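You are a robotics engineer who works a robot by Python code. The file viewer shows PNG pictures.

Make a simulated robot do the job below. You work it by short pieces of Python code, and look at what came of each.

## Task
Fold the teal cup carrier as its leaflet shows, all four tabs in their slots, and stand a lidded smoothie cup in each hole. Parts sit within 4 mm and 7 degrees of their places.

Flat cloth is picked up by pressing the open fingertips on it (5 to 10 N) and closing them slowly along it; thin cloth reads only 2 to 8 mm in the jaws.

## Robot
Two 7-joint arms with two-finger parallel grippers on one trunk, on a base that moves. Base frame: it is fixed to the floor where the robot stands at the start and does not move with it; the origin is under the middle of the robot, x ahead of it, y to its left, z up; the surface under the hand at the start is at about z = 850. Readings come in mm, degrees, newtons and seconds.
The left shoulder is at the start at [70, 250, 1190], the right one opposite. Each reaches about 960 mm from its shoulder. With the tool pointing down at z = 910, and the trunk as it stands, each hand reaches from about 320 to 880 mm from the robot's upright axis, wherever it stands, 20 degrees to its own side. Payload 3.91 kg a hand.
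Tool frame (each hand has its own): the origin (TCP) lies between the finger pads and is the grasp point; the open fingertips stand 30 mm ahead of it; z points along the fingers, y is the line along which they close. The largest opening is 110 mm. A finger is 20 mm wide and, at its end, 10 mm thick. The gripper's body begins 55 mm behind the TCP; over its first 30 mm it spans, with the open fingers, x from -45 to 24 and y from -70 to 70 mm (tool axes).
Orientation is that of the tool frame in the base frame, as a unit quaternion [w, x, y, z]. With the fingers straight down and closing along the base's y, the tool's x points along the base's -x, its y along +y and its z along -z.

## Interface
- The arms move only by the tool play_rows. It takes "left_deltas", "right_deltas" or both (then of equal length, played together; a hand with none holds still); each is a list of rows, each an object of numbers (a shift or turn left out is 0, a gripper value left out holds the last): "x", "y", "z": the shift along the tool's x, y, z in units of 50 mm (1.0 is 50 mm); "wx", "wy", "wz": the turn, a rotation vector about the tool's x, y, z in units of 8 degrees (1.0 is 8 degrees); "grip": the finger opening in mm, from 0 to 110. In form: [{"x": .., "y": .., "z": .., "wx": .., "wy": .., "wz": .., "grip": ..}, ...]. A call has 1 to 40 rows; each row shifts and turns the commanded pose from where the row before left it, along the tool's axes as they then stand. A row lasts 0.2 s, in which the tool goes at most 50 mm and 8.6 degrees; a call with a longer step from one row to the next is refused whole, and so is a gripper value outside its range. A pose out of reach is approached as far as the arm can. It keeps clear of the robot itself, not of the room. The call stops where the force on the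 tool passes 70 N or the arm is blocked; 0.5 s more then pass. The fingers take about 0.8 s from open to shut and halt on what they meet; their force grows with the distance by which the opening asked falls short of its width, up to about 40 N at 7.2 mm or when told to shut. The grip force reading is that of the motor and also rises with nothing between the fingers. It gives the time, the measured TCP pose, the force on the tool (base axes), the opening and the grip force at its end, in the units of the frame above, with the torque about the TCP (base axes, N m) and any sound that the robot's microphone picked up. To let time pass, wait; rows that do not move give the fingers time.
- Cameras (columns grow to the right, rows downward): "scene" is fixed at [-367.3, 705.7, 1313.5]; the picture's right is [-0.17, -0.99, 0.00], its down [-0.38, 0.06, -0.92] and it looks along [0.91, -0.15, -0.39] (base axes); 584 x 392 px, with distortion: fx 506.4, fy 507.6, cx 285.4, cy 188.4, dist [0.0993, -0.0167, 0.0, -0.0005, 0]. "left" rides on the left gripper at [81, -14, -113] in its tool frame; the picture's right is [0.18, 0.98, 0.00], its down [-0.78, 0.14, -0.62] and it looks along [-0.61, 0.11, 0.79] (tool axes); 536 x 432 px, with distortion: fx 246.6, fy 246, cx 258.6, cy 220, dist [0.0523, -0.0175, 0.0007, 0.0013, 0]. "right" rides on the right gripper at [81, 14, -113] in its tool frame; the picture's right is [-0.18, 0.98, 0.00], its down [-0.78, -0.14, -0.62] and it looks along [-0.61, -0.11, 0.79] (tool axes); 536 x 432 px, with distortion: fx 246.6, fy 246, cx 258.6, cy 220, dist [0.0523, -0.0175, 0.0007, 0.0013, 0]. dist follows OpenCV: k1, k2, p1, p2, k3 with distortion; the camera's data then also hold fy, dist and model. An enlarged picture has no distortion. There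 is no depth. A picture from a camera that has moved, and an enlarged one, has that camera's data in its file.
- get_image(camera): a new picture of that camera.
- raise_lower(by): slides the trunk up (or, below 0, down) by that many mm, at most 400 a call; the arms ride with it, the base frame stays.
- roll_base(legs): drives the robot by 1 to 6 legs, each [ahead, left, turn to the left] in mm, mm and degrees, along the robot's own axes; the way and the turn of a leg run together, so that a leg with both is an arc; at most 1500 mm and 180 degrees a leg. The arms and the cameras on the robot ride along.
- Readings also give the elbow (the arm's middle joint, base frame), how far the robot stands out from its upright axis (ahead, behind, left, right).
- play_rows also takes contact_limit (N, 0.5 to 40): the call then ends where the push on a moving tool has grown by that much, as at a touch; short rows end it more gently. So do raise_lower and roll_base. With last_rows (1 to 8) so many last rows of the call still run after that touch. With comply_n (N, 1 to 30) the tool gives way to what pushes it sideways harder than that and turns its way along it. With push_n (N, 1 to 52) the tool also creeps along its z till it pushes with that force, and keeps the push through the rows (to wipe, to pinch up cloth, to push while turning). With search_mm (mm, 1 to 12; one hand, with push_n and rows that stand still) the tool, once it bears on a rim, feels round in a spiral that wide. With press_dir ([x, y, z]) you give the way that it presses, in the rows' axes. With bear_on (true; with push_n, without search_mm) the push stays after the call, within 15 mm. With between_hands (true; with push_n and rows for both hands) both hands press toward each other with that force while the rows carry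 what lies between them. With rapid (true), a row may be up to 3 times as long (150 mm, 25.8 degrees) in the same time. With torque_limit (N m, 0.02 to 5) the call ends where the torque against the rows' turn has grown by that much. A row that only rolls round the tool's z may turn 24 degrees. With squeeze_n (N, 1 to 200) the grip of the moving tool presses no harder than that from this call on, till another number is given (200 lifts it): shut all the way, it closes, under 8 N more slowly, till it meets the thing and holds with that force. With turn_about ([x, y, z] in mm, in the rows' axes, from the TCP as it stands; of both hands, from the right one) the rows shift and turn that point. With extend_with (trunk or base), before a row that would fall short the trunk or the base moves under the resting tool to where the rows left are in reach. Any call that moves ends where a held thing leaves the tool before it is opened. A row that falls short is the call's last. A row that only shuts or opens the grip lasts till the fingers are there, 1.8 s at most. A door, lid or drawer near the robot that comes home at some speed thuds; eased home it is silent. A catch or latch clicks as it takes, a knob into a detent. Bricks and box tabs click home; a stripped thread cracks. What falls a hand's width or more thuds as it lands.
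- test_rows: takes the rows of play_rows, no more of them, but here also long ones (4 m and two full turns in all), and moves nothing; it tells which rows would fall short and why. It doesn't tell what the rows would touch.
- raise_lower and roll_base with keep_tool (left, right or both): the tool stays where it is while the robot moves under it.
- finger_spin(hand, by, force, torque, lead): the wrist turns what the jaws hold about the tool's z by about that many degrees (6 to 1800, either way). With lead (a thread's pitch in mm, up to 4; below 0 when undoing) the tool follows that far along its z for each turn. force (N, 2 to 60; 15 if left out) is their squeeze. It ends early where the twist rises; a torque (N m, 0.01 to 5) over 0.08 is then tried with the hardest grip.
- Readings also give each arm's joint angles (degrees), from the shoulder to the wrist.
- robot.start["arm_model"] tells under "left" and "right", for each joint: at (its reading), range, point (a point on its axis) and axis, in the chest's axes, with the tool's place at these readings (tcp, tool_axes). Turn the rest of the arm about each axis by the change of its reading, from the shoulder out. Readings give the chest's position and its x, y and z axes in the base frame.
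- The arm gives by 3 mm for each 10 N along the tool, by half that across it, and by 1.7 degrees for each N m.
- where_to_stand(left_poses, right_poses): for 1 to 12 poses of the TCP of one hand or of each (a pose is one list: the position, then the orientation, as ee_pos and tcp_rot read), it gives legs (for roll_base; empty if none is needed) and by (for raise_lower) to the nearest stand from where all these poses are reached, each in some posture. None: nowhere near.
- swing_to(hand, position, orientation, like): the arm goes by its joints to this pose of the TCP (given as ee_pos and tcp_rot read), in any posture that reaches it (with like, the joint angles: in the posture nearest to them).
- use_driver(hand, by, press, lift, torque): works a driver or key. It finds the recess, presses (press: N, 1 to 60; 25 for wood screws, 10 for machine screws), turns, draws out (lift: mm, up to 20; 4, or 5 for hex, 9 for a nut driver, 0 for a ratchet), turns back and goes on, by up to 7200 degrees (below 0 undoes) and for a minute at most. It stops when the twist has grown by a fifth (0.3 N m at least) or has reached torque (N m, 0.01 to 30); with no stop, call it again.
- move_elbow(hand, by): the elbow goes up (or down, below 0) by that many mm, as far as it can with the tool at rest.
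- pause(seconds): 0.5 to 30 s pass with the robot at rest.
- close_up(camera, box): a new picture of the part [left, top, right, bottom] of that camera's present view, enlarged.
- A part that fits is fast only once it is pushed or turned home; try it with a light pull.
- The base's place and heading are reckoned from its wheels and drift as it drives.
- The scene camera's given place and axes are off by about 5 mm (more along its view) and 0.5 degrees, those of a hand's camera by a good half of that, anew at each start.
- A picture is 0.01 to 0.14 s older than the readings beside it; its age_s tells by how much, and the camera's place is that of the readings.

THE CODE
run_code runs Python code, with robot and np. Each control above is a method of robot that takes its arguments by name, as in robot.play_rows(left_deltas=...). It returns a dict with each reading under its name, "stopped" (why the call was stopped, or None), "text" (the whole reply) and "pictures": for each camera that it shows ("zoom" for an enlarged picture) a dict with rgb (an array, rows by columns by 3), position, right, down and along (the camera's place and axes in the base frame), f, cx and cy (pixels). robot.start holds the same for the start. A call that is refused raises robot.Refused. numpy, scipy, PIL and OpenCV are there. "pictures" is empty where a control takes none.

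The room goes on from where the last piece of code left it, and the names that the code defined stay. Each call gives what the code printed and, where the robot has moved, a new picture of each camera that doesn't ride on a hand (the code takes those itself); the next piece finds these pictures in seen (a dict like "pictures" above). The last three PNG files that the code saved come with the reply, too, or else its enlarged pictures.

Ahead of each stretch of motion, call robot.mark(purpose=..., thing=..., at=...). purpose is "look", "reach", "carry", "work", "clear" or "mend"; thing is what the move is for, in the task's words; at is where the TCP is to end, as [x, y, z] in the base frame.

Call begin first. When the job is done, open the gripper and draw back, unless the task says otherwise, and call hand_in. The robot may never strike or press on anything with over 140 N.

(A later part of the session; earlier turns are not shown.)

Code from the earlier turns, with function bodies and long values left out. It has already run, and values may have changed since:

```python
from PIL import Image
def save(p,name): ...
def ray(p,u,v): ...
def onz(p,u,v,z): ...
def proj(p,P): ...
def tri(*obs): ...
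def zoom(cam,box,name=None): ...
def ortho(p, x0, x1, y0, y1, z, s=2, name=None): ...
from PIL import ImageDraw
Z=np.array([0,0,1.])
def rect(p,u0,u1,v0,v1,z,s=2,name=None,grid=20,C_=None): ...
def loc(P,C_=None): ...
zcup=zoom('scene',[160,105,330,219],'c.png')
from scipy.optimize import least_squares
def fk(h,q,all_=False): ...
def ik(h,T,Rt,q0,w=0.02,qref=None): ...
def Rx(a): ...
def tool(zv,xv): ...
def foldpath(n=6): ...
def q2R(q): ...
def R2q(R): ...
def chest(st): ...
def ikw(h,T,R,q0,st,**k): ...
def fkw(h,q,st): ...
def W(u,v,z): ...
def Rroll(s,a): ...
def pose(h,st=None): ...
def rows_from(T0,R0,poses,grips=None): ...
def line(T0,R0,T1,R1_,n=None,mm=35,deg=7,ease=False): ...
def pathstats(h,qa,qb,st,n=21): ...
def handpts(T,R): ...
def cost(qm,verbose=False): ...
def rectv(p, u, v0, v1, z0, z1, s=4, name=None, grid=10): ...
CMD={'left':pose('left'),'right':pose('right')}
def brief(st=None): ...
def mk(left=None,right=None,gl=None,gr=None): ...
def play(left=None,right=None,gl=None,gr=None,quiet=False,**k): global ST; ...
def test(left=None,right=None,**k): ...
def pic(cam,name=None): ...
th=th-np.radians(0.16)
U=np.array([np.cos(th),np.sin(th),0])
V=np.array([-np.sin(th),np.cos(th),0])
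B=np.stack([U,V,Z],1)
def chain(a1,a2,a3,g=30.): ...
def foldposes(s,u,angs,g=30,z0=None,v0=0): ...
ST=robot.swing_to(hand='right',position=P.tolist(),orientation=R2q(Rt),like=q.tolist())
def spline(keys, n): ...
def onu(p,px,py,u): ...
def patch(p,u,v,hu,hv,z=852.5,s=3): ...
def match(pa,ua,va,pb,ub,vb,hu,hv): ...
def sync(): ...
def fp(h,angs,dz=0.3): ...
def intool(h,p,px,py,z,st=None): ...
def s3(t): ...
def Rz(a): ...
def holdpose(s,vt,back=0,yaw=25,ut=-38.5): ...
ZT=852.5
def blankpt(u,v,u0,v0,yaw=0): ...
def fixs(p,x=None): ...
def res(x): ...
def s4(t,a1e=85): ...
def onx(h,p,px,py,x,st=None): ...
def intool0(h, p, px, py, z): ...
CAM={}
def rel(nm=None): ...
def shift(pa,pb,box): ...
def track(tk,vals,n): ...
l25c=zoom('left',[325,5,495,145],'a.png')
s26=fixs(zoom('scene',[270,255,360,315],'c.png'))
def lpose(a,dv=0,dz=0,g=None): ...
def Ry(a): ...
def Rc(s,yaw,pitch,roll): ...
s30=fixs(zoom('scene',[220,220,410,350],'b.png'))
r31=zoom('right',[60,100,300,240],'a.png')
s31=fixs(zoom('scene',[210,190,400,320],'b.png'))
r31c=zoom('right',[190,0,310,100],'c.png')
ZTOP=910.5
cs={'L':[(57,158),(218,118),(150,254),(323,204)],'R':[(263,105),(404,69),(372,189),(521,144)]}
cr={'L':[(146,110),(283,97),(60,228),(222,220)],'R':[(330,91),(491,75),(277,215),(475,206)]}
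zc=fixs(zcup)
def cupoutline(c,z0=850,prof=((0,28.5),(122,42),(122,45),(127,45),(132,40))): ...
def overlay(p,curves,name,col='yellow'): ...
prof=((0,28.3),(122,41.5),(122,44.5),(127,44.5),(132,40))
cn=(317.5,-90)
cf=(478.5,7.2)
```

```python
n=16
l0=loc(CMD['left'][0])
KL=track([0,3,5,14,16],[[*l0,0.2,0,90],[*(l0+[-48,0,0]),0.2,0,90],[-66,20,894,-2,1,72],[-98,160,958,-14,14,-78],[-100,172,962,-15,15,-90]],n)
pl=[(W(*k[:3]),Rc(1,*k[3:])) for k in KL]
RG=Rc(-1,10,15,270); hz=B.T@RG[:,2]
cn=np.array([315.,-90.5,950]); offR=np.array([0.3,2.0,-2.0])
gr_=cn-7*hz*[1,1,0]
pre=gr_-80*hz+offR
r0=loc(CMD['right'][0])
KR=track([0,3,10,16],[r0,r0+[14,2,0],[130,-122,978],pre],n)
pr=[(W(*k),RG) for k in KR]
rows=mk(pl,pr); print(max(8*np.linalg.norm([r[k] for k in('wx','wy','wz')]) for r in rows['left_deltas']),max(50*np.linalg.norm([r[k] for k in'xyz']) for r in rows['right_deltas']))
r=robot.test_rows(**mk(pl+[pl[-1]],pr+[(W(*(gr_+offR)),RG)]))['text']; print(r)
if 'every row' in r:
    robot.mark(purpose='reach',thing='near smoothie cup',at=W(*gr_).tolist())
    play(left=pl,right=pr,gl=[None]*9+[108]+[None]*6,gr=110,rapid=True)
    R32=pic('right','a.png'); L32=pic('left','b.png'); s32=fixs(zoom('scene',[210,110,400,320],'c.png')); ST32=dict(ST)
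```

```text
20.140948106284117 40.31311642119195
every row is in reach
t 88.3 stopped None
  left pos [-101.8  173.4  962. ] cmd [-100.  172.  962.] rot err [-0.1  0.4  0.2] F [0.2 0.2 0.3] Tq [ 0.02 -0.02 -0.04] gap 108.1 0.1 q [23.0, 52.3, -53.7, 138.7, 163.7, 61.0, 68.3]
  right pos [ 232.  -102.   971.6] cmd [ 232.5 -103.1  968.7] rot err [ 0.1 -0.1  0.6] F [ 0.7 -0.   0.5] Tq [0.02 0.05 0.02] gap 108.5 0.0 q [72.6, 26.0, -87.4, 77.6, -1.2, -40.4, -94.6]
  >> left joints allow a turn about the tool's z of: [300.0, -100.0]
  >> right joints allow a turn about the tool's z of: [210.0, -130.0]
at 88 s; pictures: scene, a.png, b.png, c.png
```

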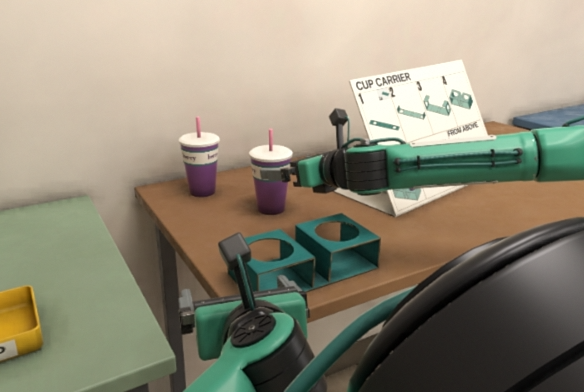

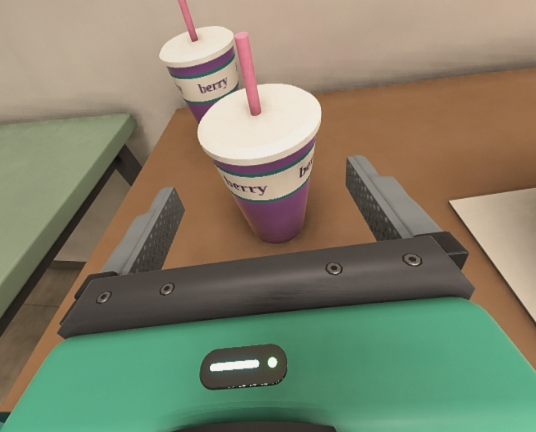

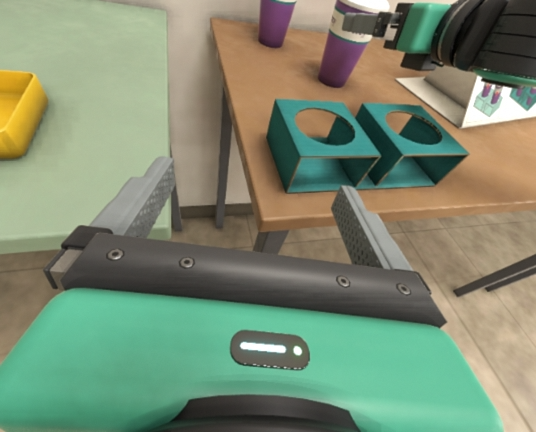

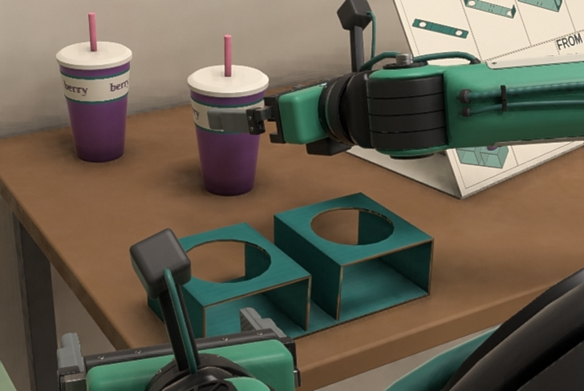

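```python
r32=zoom('right',[160,60,360,250])
prof=((0,28.3),(126,42),(126,44.7),(131,44.7),(136,40))
overlay(r32,cupoutline((315,-90.5),prof=prof),'a.png'); save(r32,'b.png')
```

```text
at 88 s; pictures: a.png, b.png
```

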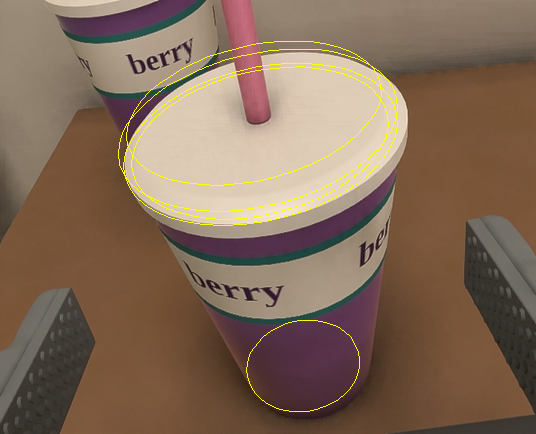

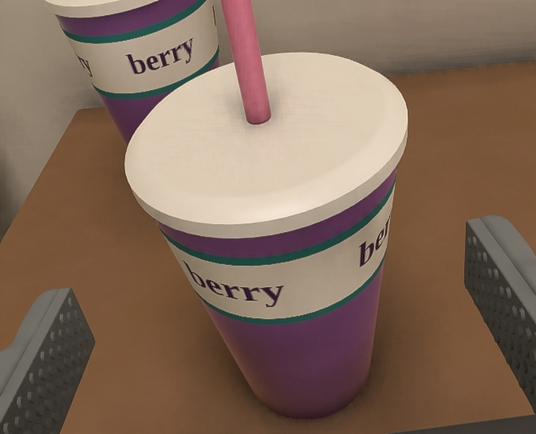

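```python
def fitcirc(p,pxs,z,r=None):
    P=np.array([loc(onz(p,*x,z))[:2] for x in pxs])
    f=lambda x:np.linalg.norm(P-x[:2],axis=1)-(x[2] if r is None else r)
    s=least_squares(f,np.r_[P.mean(0),40.]); return s.x,np.round(s.fun,1)
rim=[(125,165),(137,196),(170,218),(215,225),(280,217),(340,194),(390,157),(408,115),(395,80),(150,120)]
for z in (977,979,981): print(z,fitcirc(r32,rim,z))
print(fitcirc(r32,[(258,397),(275,412),(303,418),(335,412),(358,396),(369,375)],850))
print('straw base',loc(onz(r32,259,119,986)),loc(onz(r32,259,119,984)))
print(loc(r32['position']),loc(CMD['right'][0]))
```

```text
977 (array([315.4, -92.7,  45.8]), array([ 0.4,  0.7,  1.2,  0.6, -0.6, -1.3, -0.8, -0.1,  1.7, -1.9]))
979 (array([312.1, -93.6,  44.9]), array([ 0.4,  0.7,  1.2,  0.6, -0.6, -1.3, -0.8, -0.1,  1.7, -1.8]))
981 (array([308.7, -94.4,  44. ]), array([ 0.3,  0.7,  1.2,  0.6, -0.6, -1.3, -0.7, -0.1,  1.6, -1.8]))
(array([313.1, -93.9,  29.9]), array([-0.1,  0.3, -0.2, -0.1,  0.1, -0. ]))
straw base [306.3 -94.6 986. ] [309.7 -93.7 984. ]
[ 148.1 -133.9 1077.2] [ 232.5 -103.1  968.7]
at 88 s; pictures: none, as the robot has not moved
```

```python
T,R=CMD['right']
Tg=T+75.3*R[:,2]+1.6*R[:,1]
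play(right=line(T,R,Tg,R,n=6,ease=True)+[(Tg,R)],gr=[None]*6+[0],squeeze_n=10)
R33=pic('right','a.png'); s33=fixs(zoom('scene',[225,115,345,225],'b.png')); ST33=dict(ST)
```

```text
t 92.0 stopped None
  left pos [-101.7  173.5  962. ] cmd [-100.  172.  962.] rot err [-0.2  0.4  0.3] F [ 0.3 -0.9  0.4] Tq [0.01 0.03 0.01] gap 108.1 0.1 q [23.0, 52.4, -53.7, 138.8, 163.7, 61.0, 68.3]
  right pos [303.3 -91.5 950.8] cmd [304.4 -92.  949.2] rot err [-0.1 -0.3 -0. ] F [-0.1 -0.9 -0.2] Tq [ 0.05 -0.02 -0.02] gap 82.5 11.9 q [72.9, 15.8, -87.0, 55.7, -1.8, -29.2, -94.4]
  >> right joints allow a turn about the tool's z of: [220.0, -140.0]
at 92 s; pictures: scene, a.png, b.png
```

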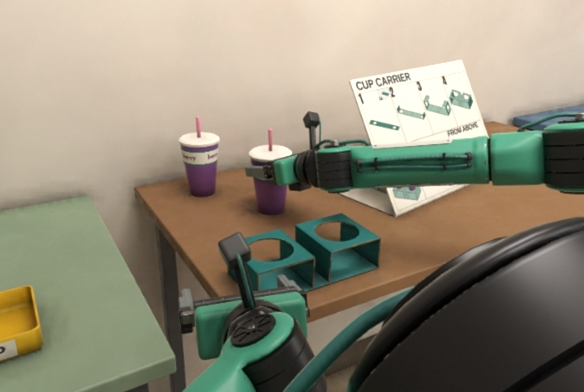

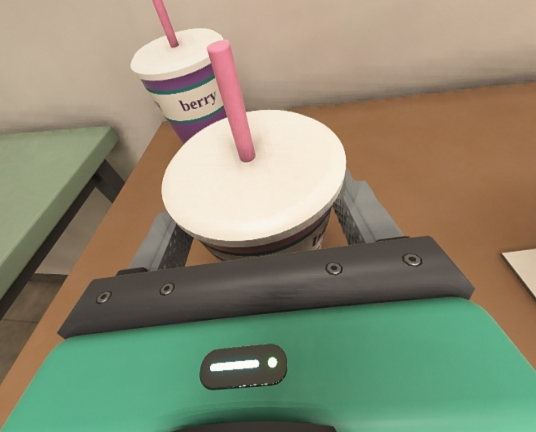

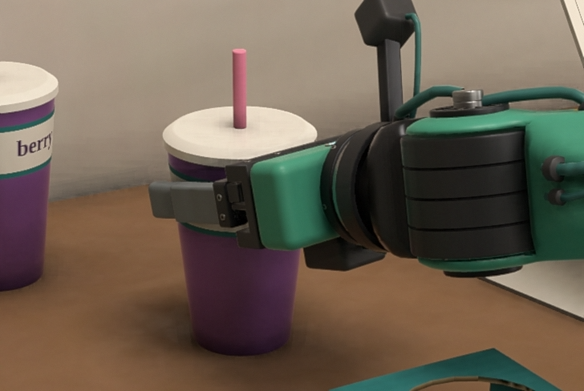

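```python
T,R=CMD['right']; TgR=T.copy()
Th=T-249*U+3.4*V+67*Z
pr=spline([(T,R),(T+28*Z-6*U,R),(T+72*Z-70*U+V,R),(T+84*Z-170*U+2.5*V,R),(Th+9*Z+8*U,R),(Th,R)],15)
robot.mark(purpose='carry',thing='near smoothie cup',at=(Th-64.5*Z).tolist())
play(right=pr)
R34=pic('right','a.png'); s34=fixs(zoom('scene',[275,110,415,280],'b.png')); l34=zoom('left',[340,0,520,190],'c.png'); ST34=dict(ST)
```

```text
t 95.5 stopped None
  left pos [-101.5  173.2  961.8] cmd [-100.  172.  962.] rot err [-0.2  0.4  0.2] F [-0.2 -0.2 -0.3] Tq [-0.03  0.01  0.  ] gap 108.1 0.1 q [22.8, 52.3, -53.7, 138.6, 163.5, 60.8, 68.4]
  right pos [  56.   -88.8 1017.2] cmd [  55.4  -88.6 1016.2] rot err [-0.1 -0.1  0.1] F [-0.5  0.3 -4.7] Tq [ 0.01 -0.    0.01] gap 82.5 10.9 q [73.9, 37.1, -90.4, 114.4, -1.6, -66.6, -92.3]
  >> right joints allow a turn about the tool's z of: [230.0, -130.0]
at 95 s; pictures: scene, a.png, b.png, c.png
```

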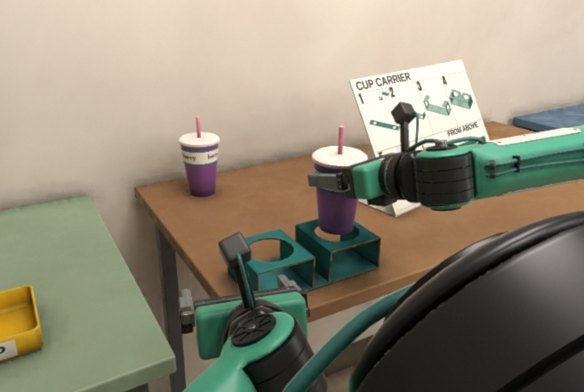

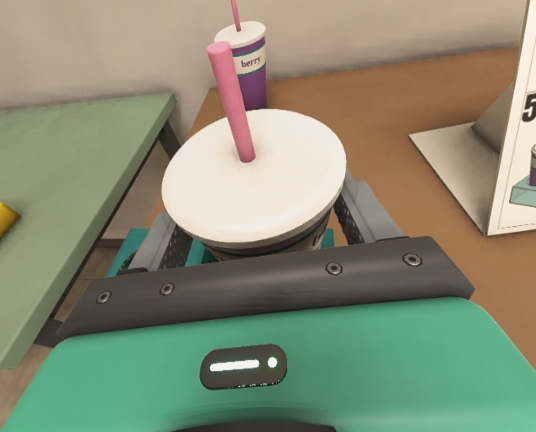

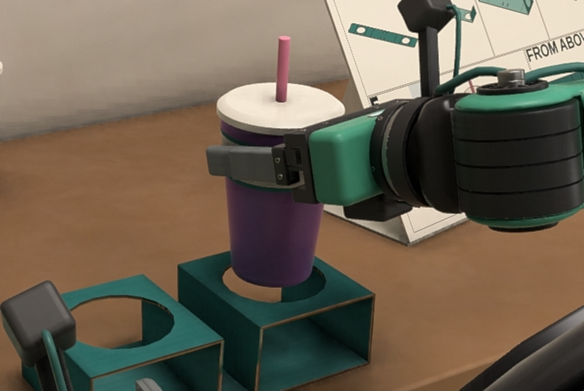

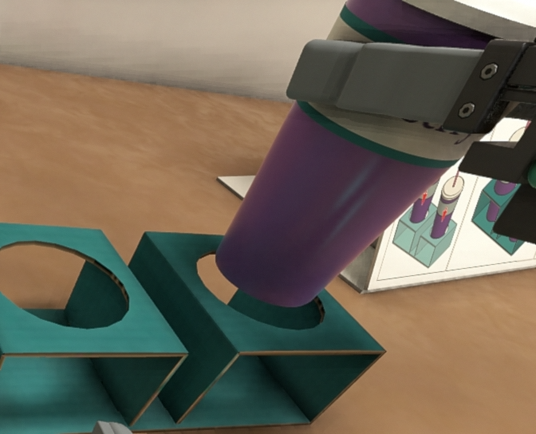

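```python
s34b=fixs(zoom('scene',[305,205,375,252],'a.png')); l34b=zoom('left',[405,90,505,170],'b.png'); r34=zoom('right',[160,200,350,290],'c.png')
```

```text
at 95 s; pictures: a.png, b.png, c.png
```

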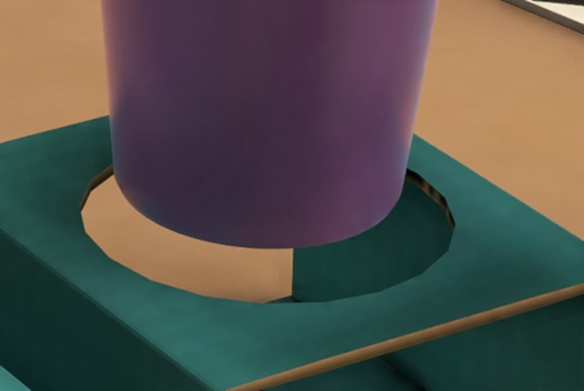

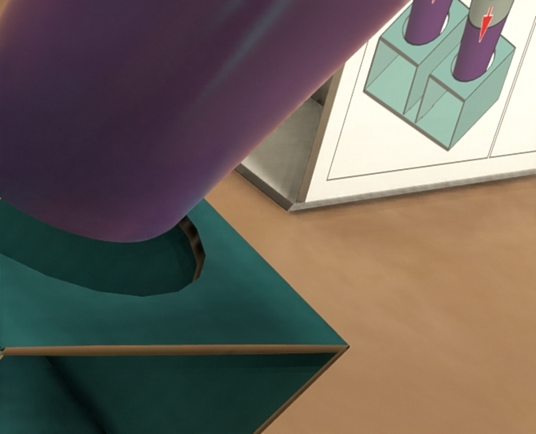

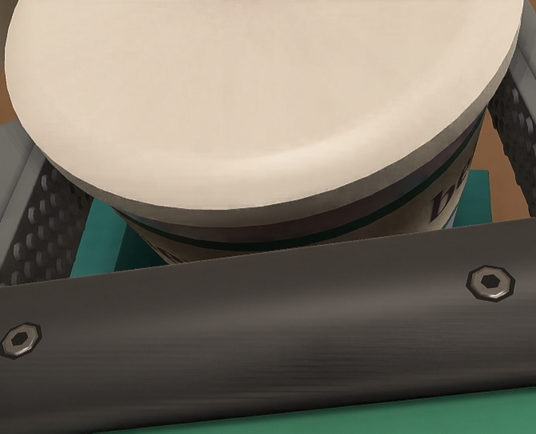

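```python
hole=[(80,209),(85,232),(111,259),(155,281),(210,296),(270,303),(330,301),(385,289),(427,270),(451,246),(455,222),(441,194),(91,184)]
foot=[(115,181),(130,207),(165,230),(215,244),(270,248),(325,243),(370,227),(398,203)]
print('scene hole',fitcirc(s34b,hole,910.0))
for z in (916.5,918): print('scene foot',z,fitcirc(s34b,foot,z))
print('left hole',fitcirc(l34,[(196,263),(201,281),(218,301),(245,317),(272,327),(303,330),(323,323),(325,310),(203,255)],910.0))
for z in (916.5,918): print('left foot',z,fitcirc(l34,[(216,262),(222,276),(240,291),(265,302),(290,307),(308,302)],z))
print('right cam far corners',loc(onz(r34,490,171,910)),'tool frame',loc(r34['position']))
r34f=zoom('right',[160,100,360,262]); save(r34f,'a.png')
```

```text
scene hole (array([ 67.3, -87.5,  38.8]), array([ 0. ,  0.3,  0.2, -0. , -0.2, -0.1,  0. , -0.2,  0. ,  0.2,  0. , -0.1, -0.3]))
scene foot 916.5 (array([ 70. , -86.4,  29.5]), array([-0.1, -0.2,  0.3,  0.2, -0.2, -0.1, -0.3,  0.3]))
scene foot 918 (array([ 67.6, -84.7,  29.4]), array([-0.1, -0.2,  0.3,  0.2, -0.2, -0.1, -0.3,  0.3]))
left hole (array([ 67.3, -88.9,  39.5]), array([-0. , -0.3,  1.2,  0.3, -0.3, -1.2,  0.2,  0.7, -0.5]))
left foot 916.5 (array([ 68.5, -86. ,  28.2]), array([-0.5,  0.4,  0.6, -0.5, -0.4,  0.4]))
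left foot 918 (array([ 66.1, -83.1,  27.9]), array([-0.5,  0.4,  0.6, -0.5, -0.4,  0.4]))
right cam far corners [ 118.1 -139.2  910. ] tool frame [ -28.2 -118.4 1124.2]
at 95 s; pictures: a.png
```

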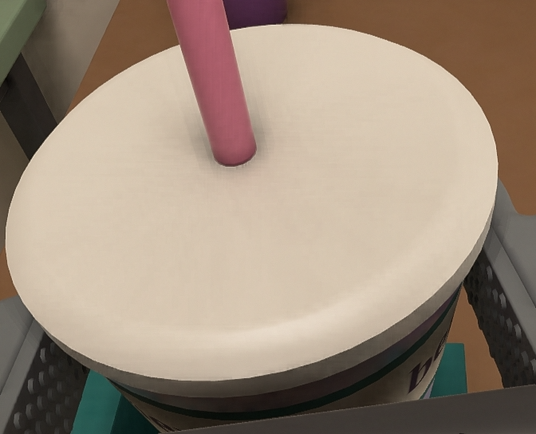

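```python
print('lid',fitcirc(r34f,[(5,240),(25,300),(80,350),(150,377),(230,380),(320,358),(410,305),(470,240),(498,165),(475,85),(400,38),(320,24),(100,90),(30,165)],1045.3))
T,R=CMD['right']
T1=T-2.3*U-1.8*V
pr=[(T-2.3*U*k-1.8*V*k-dz*Z,R) for k,dz in [(0.6,5),(1,16),(1,31),(1,45),(1,54),(1,58)]]
play(right=pr,quiet=True)
T2=CMD['right'][0]
s35a=fixs(zoom('scene',[290,170,400,290],'a.png'))
play(right=line(T2,R,T2-10*Z,R,n=7),contact_limit=4)
s35=fixs(zoom('scene',[290,170,400,290],'b.png')); l35=zoom('left',[340,20,500,200],'c.png')
```

```text
lid (array([ 65.6, -88.4,  45.7]), array([-0.1, -0.1,  0.4,  1.1,  1. ,  0.4, -0.9, -1.4, -0.9,  0.6,  0.8,  0.8, -0.6, -1.1]))
t 99.5 stopped stopped in row 6 (right hand): the force on the tool changed by as much as was asked; the commanded pose now lies on the row's line, as far along as the tool got
  left pos [-101.6  173.2  961.9] cmd [-100.  172.  962.] rot err [-0.1  0.4  0.2] F [-0.5  0.6  0. ] Tq [-0.    0.02 -0.01] gap 108.1 0.1 q [22.9, 52.3, -53.7, 138.5, 163.5, 60.8, 68.4]
  right pos [ 52.5 -92.1 955.3] cmd [ 52.5 -92.1 955.3] rot err [0. 0. 0.] F [ 0.5 -0.2 -3.3] Tq [-0.01 -0.01  0.  ] gap 82.5 11.3 q [67.7, 36.6, -92.4, 111.2, -9.9, -64.4, -88.4]
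  >> right joints allow a turn about the tool's z of: [240.0, -130.0]
  >> stopped in row 6 (right hand): the force on the tool changed by as much as was asked; the commanded pose now lies on the row's line, as far along as the tool got
at 99 s; pictures: scene, a.png, b.png, c.png
```

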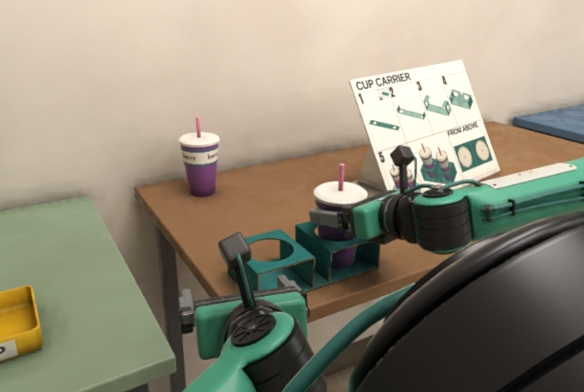

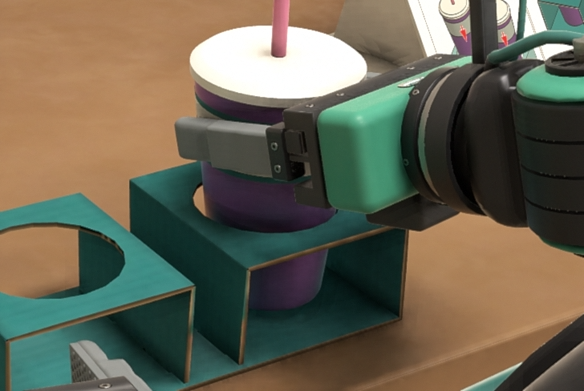

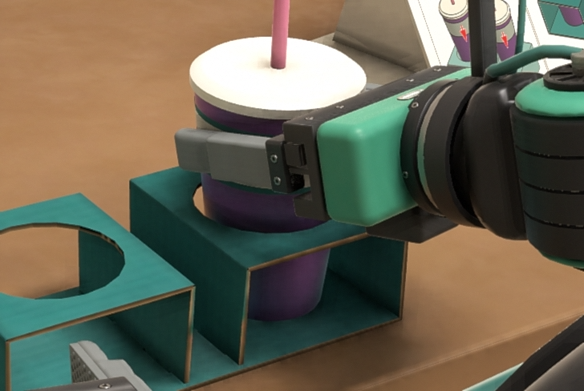

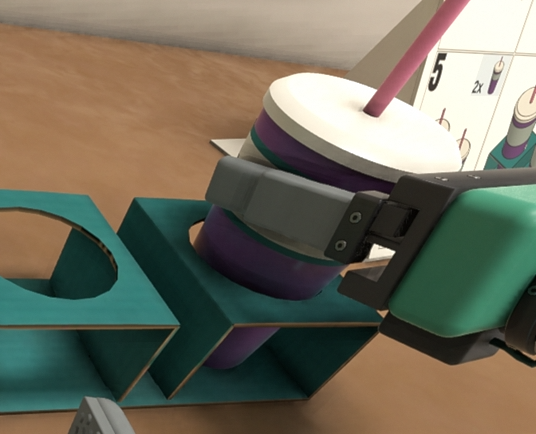

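```python
s35b=fixs(zoom('scene',[312,222,378,274],'a.png')); l35b=zoom('left',[378,100,468,180],'b.png')
```

```text
at 99 s; pictures: a.png, b.png
```

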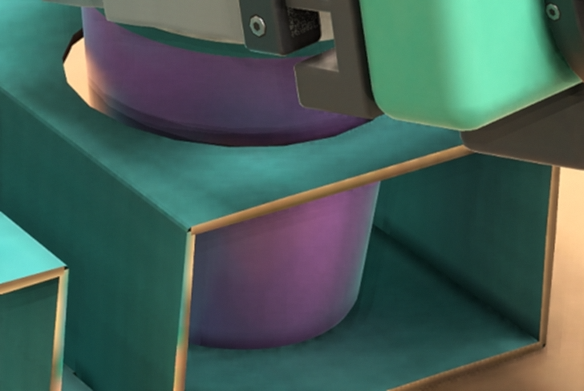

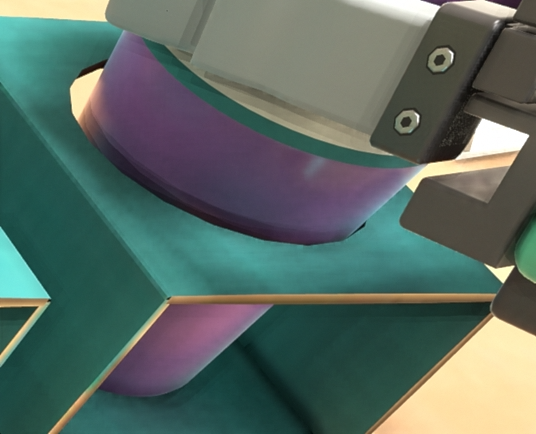

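```python
print('scene hole',fitcirc(s35b,[(63,62),(66,83),(93,108),(133,130),(185,142),(240,147),(300,143),(345,132),(75,40)],910.0,38.8))
print('scene foot',fitcirc(s35b,[(192,343),(220,348),(255,349),(295,344),(325,333),(348,314),(357,295)],853.0,29.5))
print('base corner',loc(onz(s35b,541,343,852.5)), 'top corner',loc(onz(s35b,190,231,910)))
def sil(p,px,z):
    # horizontal ray through a silhouette point at height z
    o,d=ray(p,*px); P=o+d*(z-o[2])/d[2]; return loc(P)
for nm,p,a,b in [('scene',s35b,(88,62),(63,62)),('left L',l35b,(88,100),(70,92)),('left R',l35b,(362,226),(366,225))]:
    print(nm,sil(p,a,910),sil(p,b,910))
```

```text
scene hole (array([ 66.9, -87.1,  40. ]), array([-0.1,  0.5, -0.1,  0.6, -0.1, -0.2, -0.4, -0.3, -1. ]))
scene foot (array([ 66. , -89.2,  40. ]), array([-0.3, -0. ,  0.1,  0.3,  0.1, -0.2, -0.1]))
base corner [  10.  -136.5  852.5] top corner [  8.4 -36.3 910. ]
scene [ 85.1 -59.7 910. ] [ 87.9 -54.7 910. ]
left L [ 86.  -60.7 910. ] [ 89.2 -57.  910. ]
left R [  37.1 -113.   910. ] [  37.5 -114.6  910. ]
at 99 s; pictures: none, as the robot has not moved
```

```python
T,R=CMD['right']
d=1.0*U+1.7*V
play(right=[(T+1.8*Z+0.3*d,R),(T+1.8*Z+d,R),(T-0.3*Z+d,R),(T-1.8*Z+d,R),(T-1.8*Z+d,R),(T-1.8*Z+d,R)],gr=[None]*5+[106])
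s36=fixs(zoom('scene',[312,222,378,274],'a.png')); l36=zoom('left',[378,100,468,180],'b.png'); R36=pic('right','c.png')
```

```text
t 100.9 stopped None
  left pos [-101.8  173.4  961.9] cmd [-100.  172.  962.] rot err [-0.1  0.4  0.2] F [-0.3  0.4  0.1] Tq [-0.01  0.04  0.01] gap 108.1 0.1 q [22.9, 52.3, -53.8, 138.5, 163.5, 60.7, 68.4]
  right pos [ 53.2 -88.4 952.2] cmd [ 53.5 -90.4 953.5] rot err [ 0.  -0.2 -0.3] F [-0.9  0.   0.1] Tq [-0.01  0.    0.  ] gap 106.3 0.0 q [67.4, 36.2, -92.4, 110.8, -10.4, -64.5, -88.3]
  >> right joints allow a turn about the tool's z of: [230.0, -130.0]
at 101 s; pictures: scene, a.png, b.png, c.png
```

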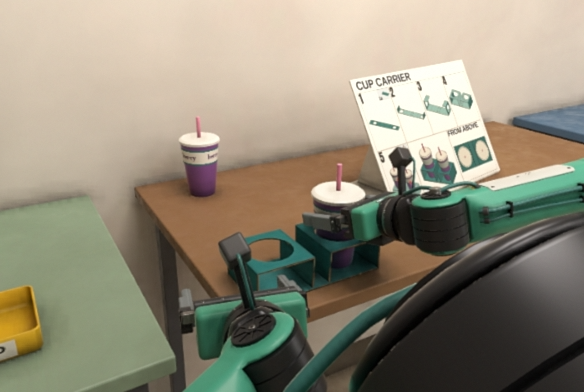

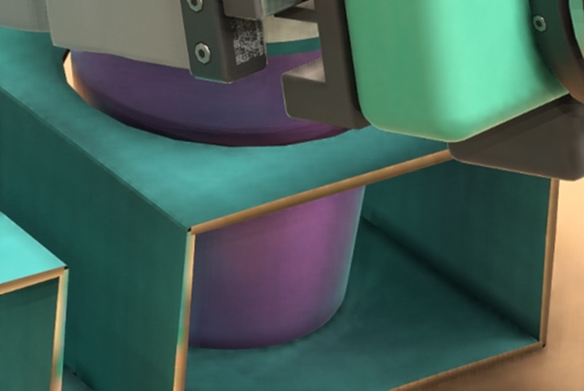

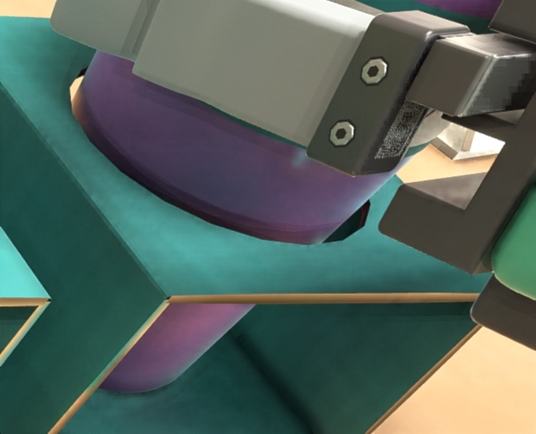

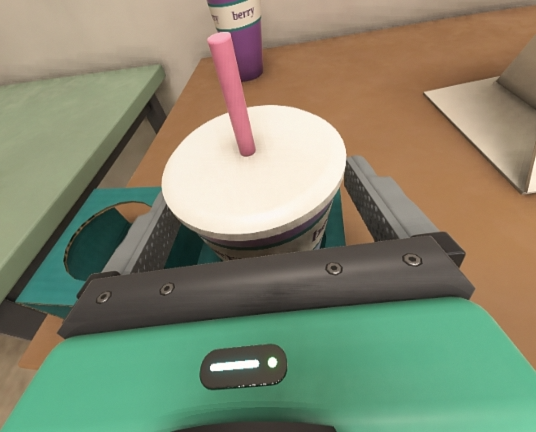

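```python
n=14
r0=loc(CMD['right'][0]); hzr=B.T@CMD['right'][1][:,2]
KR=track([0,5,7,13,14],[[*r0,10,15],[*(r0-72*hzr),10,15],[*(r0-88*hzr+[0,-6,0]),12,15],[-19,-148,962,34,15],[-18,-150,961,35,15]],n)
pr=[(W(*k[:3]),Rc(-1,k[3],k[4],270)) for k in KR]
RGL=Rc(1,-13,15,-90); hzl=B.T@RGL[:,2]
cf=np.array([476.,6.5,950]); gl_=cf-7*hzl*[1,1,0]
preL=gl_-95*hzl-[160,0,0]+[1.6,-1.3,0]
l0=loc(CMD['left'][0])
KL=track([0,3,9,14],[[*l0,-15],[*(l0+[30,-8,6]),-15],[125,85,982,-14],[*preL,-13]],n)
pl=[(W(*k[:3]),Rc(1,k[3],15,-90)) for k in KL]
rows=mk(pl,pr); print([max(50*np.linalg.norm([r[k] for k in'xyz']) for r in rows[h]) for h in rows],preL)
r=robot.test_rows(**rows)['text']; print(r)
if 'every row' in r:
    robot.mark(purpose='reach',thing='far smoothie cup',at=W(*gl_).tolist())
    play(left=pl,right=pr,gl=110,gr=[None]*7+[40]+[None]*6)
    R37=pic('right','a.png'); L37=pic('left','b.png'); s37=fixs(zoom('scene',[210,150,400,320],'c.png')); ST37=dict(ST)
```

```text
[np.float64(42.4380169439046), np.float64(17.84188952383913)] [221.6  27.4 974.6]
left hand would fall short: row 4, 5, 6, 7, 8, 9, 10, 11, 12, 13, 14 (row 4: joint 5 at its end (1 is at the shoulder); short by 3.0 mm and 0.0 degrees; another posture of the arm reaches the last pose; with extend_with the robot looks for a place from which the rows are in reach)
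at 101 s; pictures: scene
```

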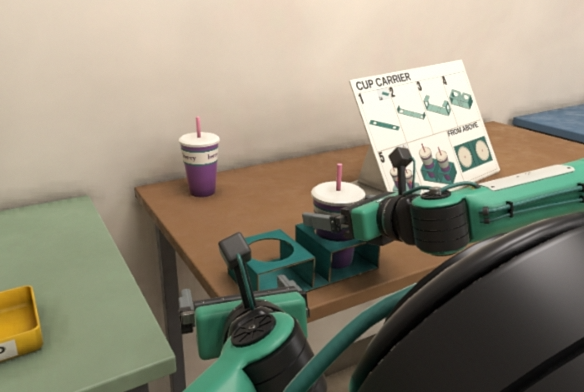

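```python
for pitch,yaw in [(8,-10),(5,-10),(3,-10),(5,-3),(0,-10)]:
    RGL=Rc(1,yaw,pitch,-90); hzl=B.T@RGL[:,2]
    cf=np.array([476.,6.5,957]); gl_=cf-7*hzl*[1,1,0]
    preL=gl_-95*hzl-[160,0,0]+[0,0,15]
    KL=track([0,3,9,14],[[*l0,-15,15],[*(l0+[30,-8,14]),-14,(15+2*pitch)/3],[125,85,995,yaw,pitch],[*preL,yaw,pitch]],14)
    pl=[(W(*k[:3]),Rc(1,k[3],k[4],-90)) for k in KL]
    # the rest as if the base had not driven: same poses relative to the robot
    rest=[gl_-[160,0,0],gl_-[160,0,-80],[100,30,1040],[58-160,47,1030],[58-160,47,960],[-25-160,62,968]]
    print(pitch,yaw); test(left=pl+[(W(*p),RGL) for p in rest])
```

```text
8 -10
left hand would fall short: row 8, 9, 10, 17 (row 8: joint 5 at its end (1 is at the shoulder); short by 17.0 mm and 0.0 degrees; another posture of the arm reaches the last pose; with extend_with the robot looks for a place from which the rows are in reach)
5 -10
every row is in reach
3 -10
every row is in reach
5 -3
every row is in reach
0 -10
every row is in reach
at 101 s; pictures: scene
```

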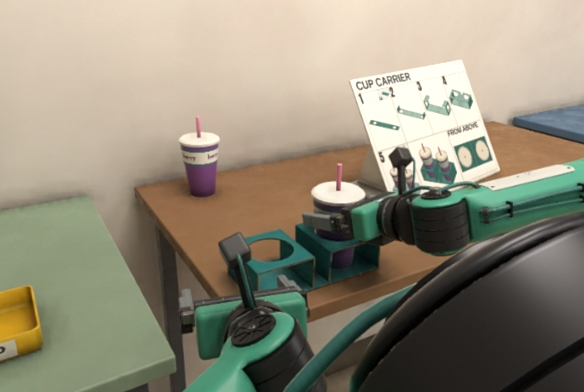

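```python
pitch,yaw=4,-6
RGL=Rc(1,yaw,pitch,-90); hzl=B.T@RGL[:,2]
cf=np.array([476.,6.5,956]); gl_=cf-7*hzl*[1,1,0]
preL=gl_-95*hzl-[160,0,0]+[1.6,-1.3,22]
KL=track([0,3,9,14],[[*l0,-15,15],[*(l0+[30,-8,16]),-13,8],[125,85,997,-7,pitch],[*preL,yaw,pitch]],14)
pl=[(W(*k[:3]),Rc(1,k[3],k[4],-90)) for k in KL]
r=robot.test_rows(**mk(pl,pr))['text']; print(r,preL)
if 'every row' in r:
    robot.mark(purpose='reach',thing='far smoothie cup',at=W(*gl_).tolist())
    play(left=pl,right=pr,gl=110,gr=[None]*7+[40]+[None]*6)
    R37=pic('right','a.png'); L37=pic('left','b.png'); s37=fixs(zoom('scene',[210,150,400,320],'c.png')); ST37=dict(ST)
```

```text
every row is in reach [216.4  15.8 984.6]
t 105.1 stopped None
  left pos [215.1  18.1 983.8] cmd [216.4  15.8 984.6] rot err [-0.   0.3  0.3] F [ 0.1 -0.3 -0.5] Tq [0.03 0.01 0.02] gap 108.1 0.0 q [49.8, 10.8, -54.6, 76.9, 151.5, 46.2, 70.5]
  right pos [ -20.9 -147.2  959.7] cmd [ -18. -150.  961.] rot err [0.2 0.  0.2] F [0.2 1.  0. ] Tq [ 0.02 -0.02  0.  ] gap 64.1 0.1 q [68.1, 57.1, -94.6, 121.5, -15.2, -30.4, -89.7]
  >> left joints allow a turn about the tool's z of: [270.0, -110.0]
  >> right joints allow a turn about the tool's z of: [350.0, -130.0]
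at 106 s; pictures: scene, a.png, b.png, c.png
```

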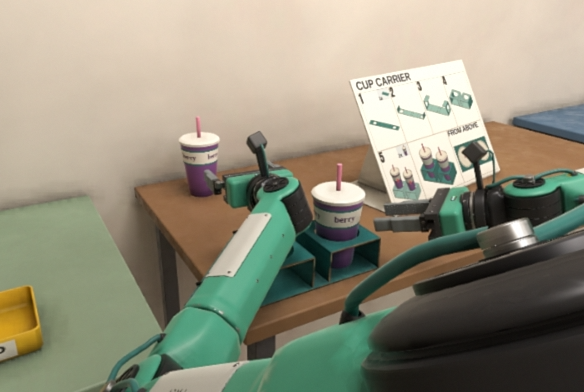

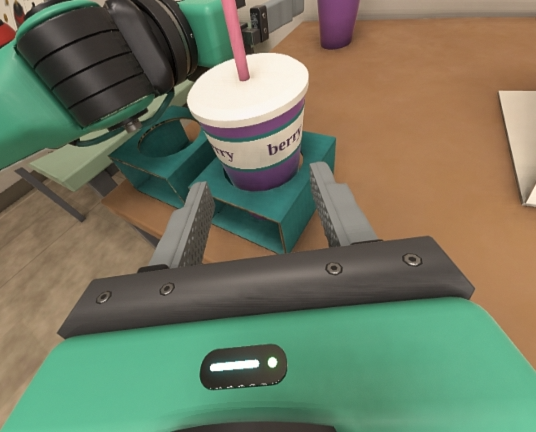

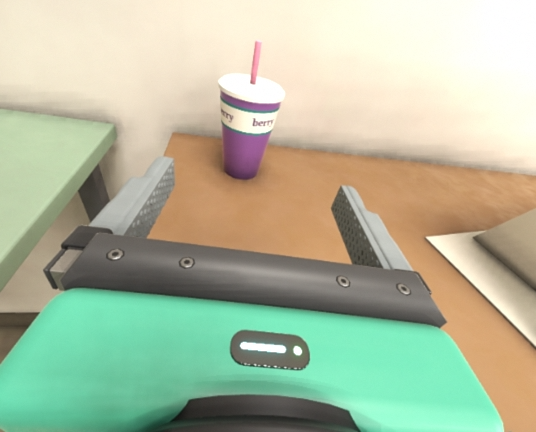

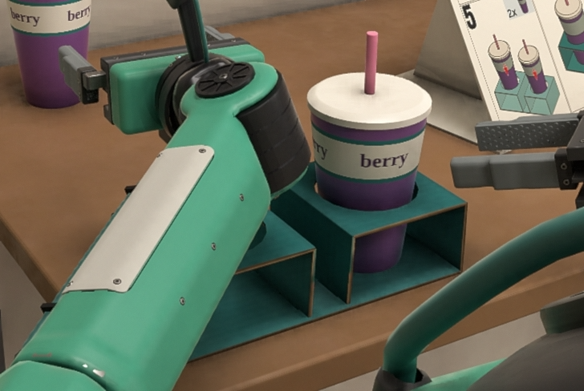

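```python
print(loc(ST['left_elbow']),ST['robot x, y, heading'],loc([*ST['robot x, y, heading'][:2],0]))
st=dict(ST); st['chest position']=np.array(ST['chest position'])+160*U
for P in [preL+[160,0,0],gl_]:
    q,e=ikw('left',W(*P),RGL,np.array(ST['left_joint angles']),st); _,_,Pj=fkw('left',q,st); el,wr=loc(Pj[3]),loc(Pj[5])
    print(q,round(e,1),el,wr,[ (el+(wr-el)*(u_-el[0])/(wr[0]-el[0])).round() for u_ in (10,66,122)])
l37=zoom('left',[195,35,315,190],'a.png'); s37b=fixs(zoom('scene',[305,205,385,285],'b.png')); r37=zoom('right',[100,90,340,260],'c.png')
```

```text
[-223.1  310.3  942.3] [-274.3, 341.4, 18.8] [-610.4    6.2    0. ]
[ 49.9  10.6 -54.5  75.9 151.1  45.3  71.1] 0.0 [-62.5 303.5 944.9] [188.   35.7 997.8] [array([ 10., 226., 960.]), array([ 66., 166., 972.]), array([122., 106., 984.])]
[ 58.3   0.3 -54.   45.1 139.8  29.8  85.3] 0.0 [-27.6 231.5 990.9] [280.6  27.1 969.2] [array([ 10., 207., 988.]), array([ 66., 169., 984.]), array([122., 132., 980.])]
at 106 s; pictures: a.png, b.png, c.png
```

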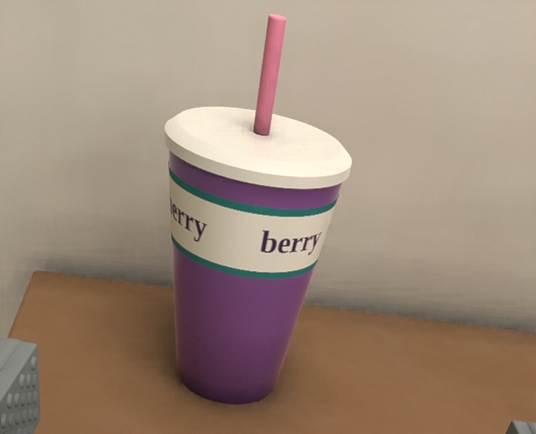

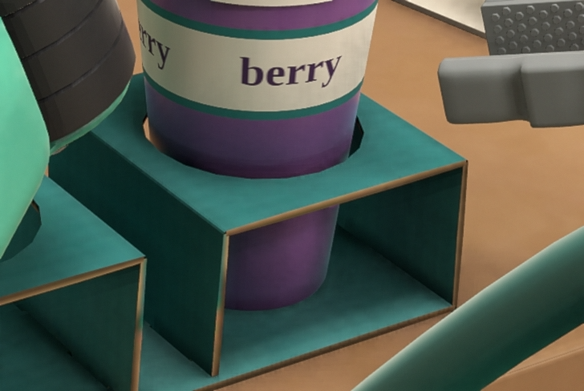

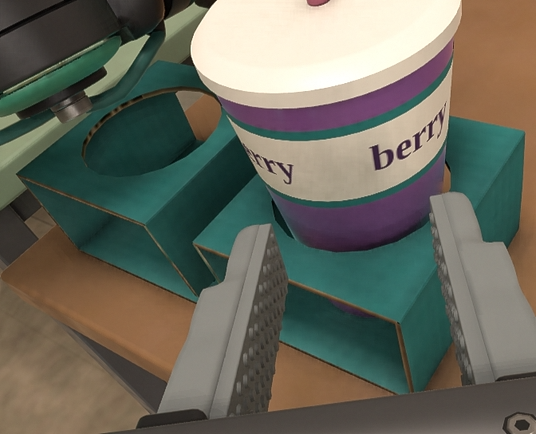

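```python
print('far cup by left cam',fitcirc(l37,[(181,382),(197,397),(222,404),(250,402),(270,392)],850.5,29.5))
hd=ST['robot x, y, heading'][2]; a=th-np.radians(hd)
robot.mark(purpose='reach',thing='far smoothie cup',at=W(*gl_).tolist())
before={h:pose(h) for h in CMD}
ST=robot.roll_base(legs=[[float(160*np.cos(a)),float(160*np.sin(a)),0]],keep_tool='right')
sync(); brief(); print(ST['robot x, y, heading'],loc(ST['left_elbow']))
L38=pic('left','a.png'); R38=pic('right','b.png'); l38=zoom('left',[160,50,360,260],'c.png'); ST38=dict(ST)
```

```text
far cup by left cam (array([476.7,   4.9,  40. ]), array([-1.3,  0.9,  0.7, -0.8, -0.3]))
t 110.0 stopped None
  left pos [366.6  22.  985. ] cmd [366.6  22.  985. ] rot err [0. 0. 0.] F [-0.   0.2  0.7] Tq [-0.01 -0.02  0.03] gap 108.1 0.0 q [49.9, 10.8, -54.6, 76.9, 151.7, 46.2, 70.4]
  right pos [ -27.5 -146.   958.6] cmd [ -27.5 -146.   958.6] rot err [0. 0. 0.] F [0.1 0.1 0.6] Tq [-0.03 -0.01  0.03] gap 40.0 0.0 q [56.8, 66.6, -97.9, 144.0, -29.1, -45.1, -89.8]
[-129.8, 392.2, 18.9] [-74.6 311.  943.9]
at 110 s; pictures: scene, a.png, b.png, c.png
```

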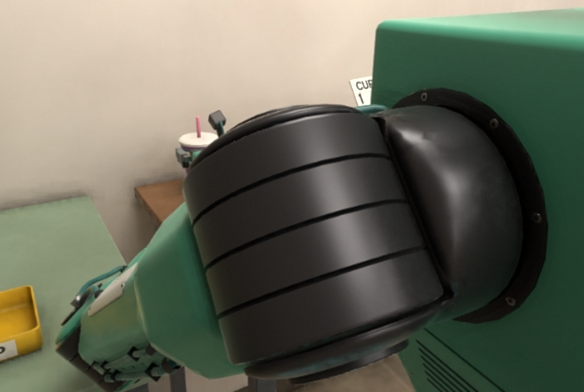

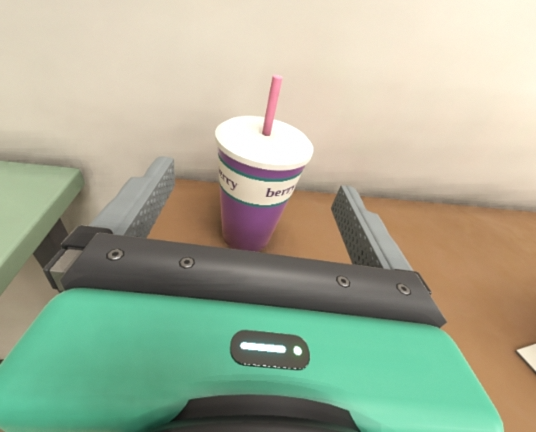

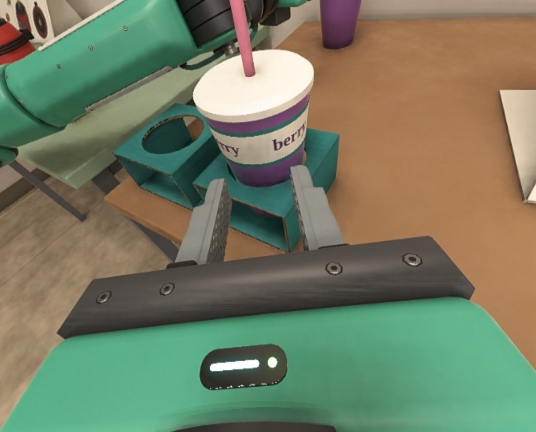

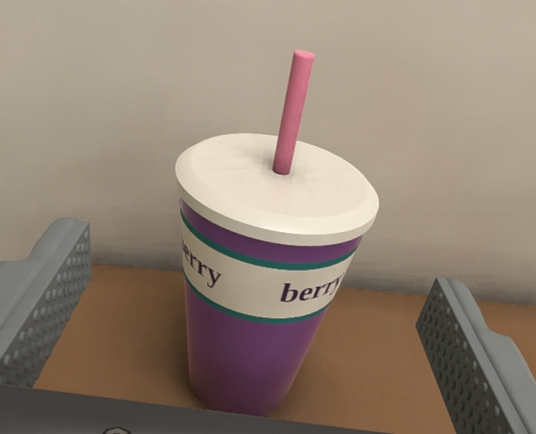

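```python
rim=[(176,168),(188,191),(228,216),(280,231),(330,234),(365,222),(379,202),(368,180),(190,145)]
for z in (977,979,981): print(z,fitcirc(l38,rim,z))
print('straw',[loc(onz(l38,282,172,z)) for z in (983,985)])
Rr=np.stack([l38['right'],l38['down'],l38['along']],1)@CAM['left'][0].T; Tp=l38['position']-Rr@CAM['left'][1]; print('TCP by picture',loc(Tp))
r38=zoom('right',[105,85,265,215],'a.png')
```

```text
977 (array([477.3,   5.4,  45.1]), array([-0.6, -0.1,  0.2,  0.3,  0.5, -0.9, -0.2,  0.5,  0.3]))
979 (array([472.8,   6.3,  44.2]), array([-0.6, -0.1,  0.2,  0.3,  0.5, -0.9, -0.2,  0.5,  0.3]))
981 (array([468.3,   7.2,  43.2]), array([-0.6, -0.1,  0.2,  0.3,  0.5, -0.9, -0.2,  0.4,  0.3]))
straw [array([470.7,   6.1, 983. ]), array([466.,   7., 985.])]
TCP by picture [367.6  22.4 982. ]
at 110 s; pictures: a.png
```

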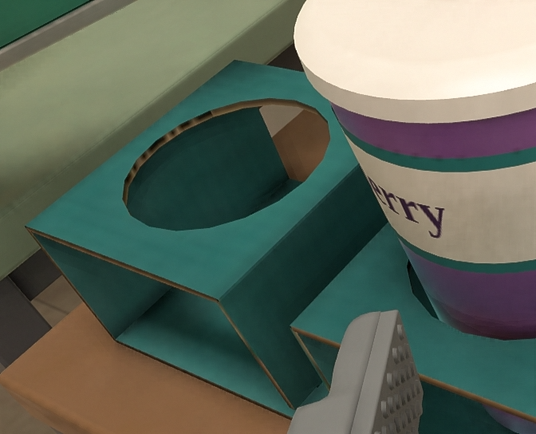

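```python
T,R=CMD['left']
Tg=T+100.3*U-16.0*V-28*Z
pl=spline([(T,R),(T+45*U-10*V-18*Z,RGL),(Tg,RGL)],7)
tail=[(Tg+80*Z,RGL),(W(250,30,1045),RGL),(W(58,46,1030),RGL),(W(58,46,958),RGL),(W(-22,54,964),RGL)]
r=robot.test_rows(**mk(pl+tail))['text']; print(r)
if 'every row' in r:
    play(left=pl+[pl[-1]],gl=[None]*7+[0],squeeze_n=10)
    print(loc(ST['left_elbow']))
    L39=pic('left','a.png'); l39=zoom('left',[160,90,370,260],'b.png'); ST39=dict(ST)
```

```text
every row is in reach
t 113.9 stopped None
  left pos [467.9   6.4 954.4] cmd [466.9   6.  957. ] rot err [ 0.2  0.  -0.3] F [ 0.9 -0.8 -0.3] Tq [-0.03 -0.01  0.02] gap 82.5 12.1 q [58.4, -1.4, -51.2, 43.0, 137.8, 28.1, 84.2]
  right pos [ -27.3 -146.   958.6] cmd [ -27.5 -146.   958.6] rot err [0. 0. 0.] F [-0.8  0.5 -0.4] Tq [ 0.01  0.02 -0.03] gap 40.0 0.0 q [56.8, 66.6, -97.8, 144.0, -29.1, -45.1, -89.8]
  >> left joints allow a turn about the tool's z of: [290.0, -120.0]
[-38.5 225.7 990.4]
at 114 s; pictures: scene, a.png, b.png
```

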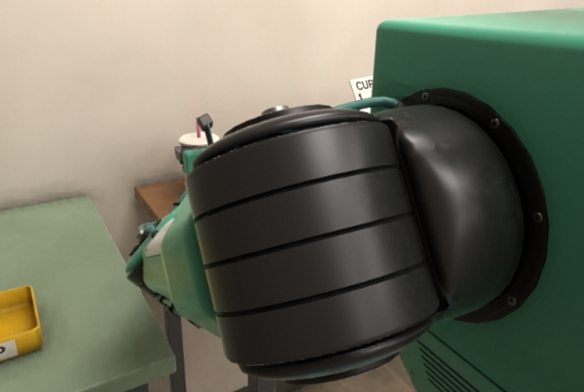

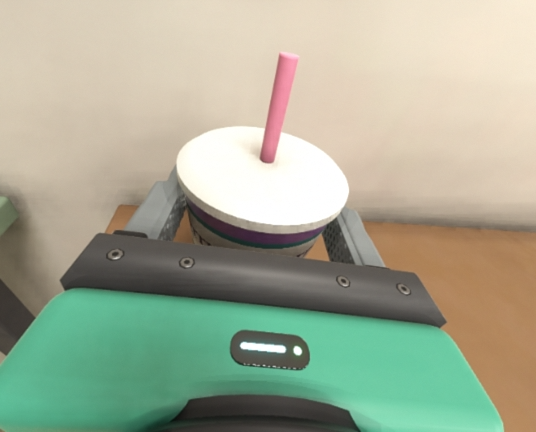

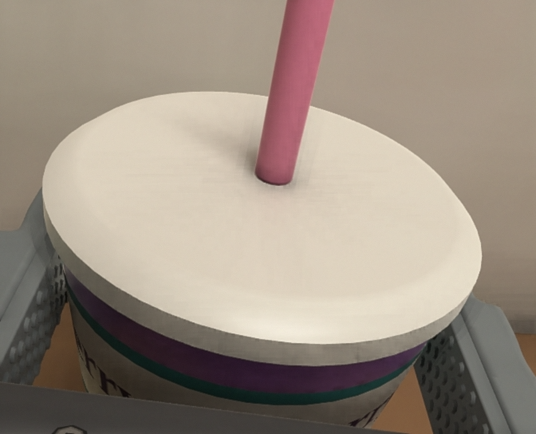

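```python
holeL=[(123,190),(128,213),(148,226),(182,230),(228,221),(275,199),(312,165),(329,135),(322,112),(300,100),(255,98),(195,116),(145,151)]
print('left hole, right cam',fitcirc(r38,holeL,910))
T,R=CMD['left']; TgL=T.copy()
Th=T-411.5*U+38*V+69*Z
pl=spline([(T,R),(T+30*Z-8*U,R),(T+72*Z-85*U+14*V,R),(T+86*Z-290*U+36*V,R),(Th+9*Z+10*U,R),(Th,R)],19)
print(max(50*np.linalg.norm([r[k] for k in'xyz']) for r in mk(pl)['left_deltas']))
r=robot.test_rows(**mk(pl))['text']; print(r)
if 'every row' in r:
    robot.mark(purpose='carry',thing='far smoothie cup',at=(Th-66.5*Z).tolist())
    play(left=pl); print(loc(ST['left_elbow']))
    R40=pic('right','a.png'); r40=zoom('right',[105,60,245,200],'b.png'); L40=pic('left','c.png'); ST40=dict(ST)
```

```text
left hole, right cam (array([60.7, 45. , 38.7]), array([-0.5,  0.4,  0.7,  0.7,  0.2, -0.5, -1.6,  0.1,  0.7,  0.6,  0.4, -0.2, -1. ]))
29.68808133175942
every row is in reach
t 118.3 stopped None
  left pos [  55.    43.5 1025.2] cmd [  55.4   44.  1026. ] rot err [ 0.3  0.1 -0.1] F [-0.6  0.2 -4.5] Tq [-0.03 -0.01  0.  ] gap 82.4 11.9 q [30.5, 22.7, -62.7, 132.5, 143.4, 81.5, 59.3]
  right pos [ -27.1 -145.7  958.6] cmd [ -27.5 -146.   958.6] rot err [0. 0. 0.] F [ 0.5 -0.4 -0.8] Tq [-0.01  0.01 -0.04] gap 40.0 0.1 q [56.9, 66.6, -97.8, 143.9, -28.9, -44.9, -89.8]
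  >> left joints allow a turn about the tool's z of: [270.0, -140.0]
[-184.8  391.1  868.4]
at 118 s; pictures: scene, a.png, b.png, c.png
```

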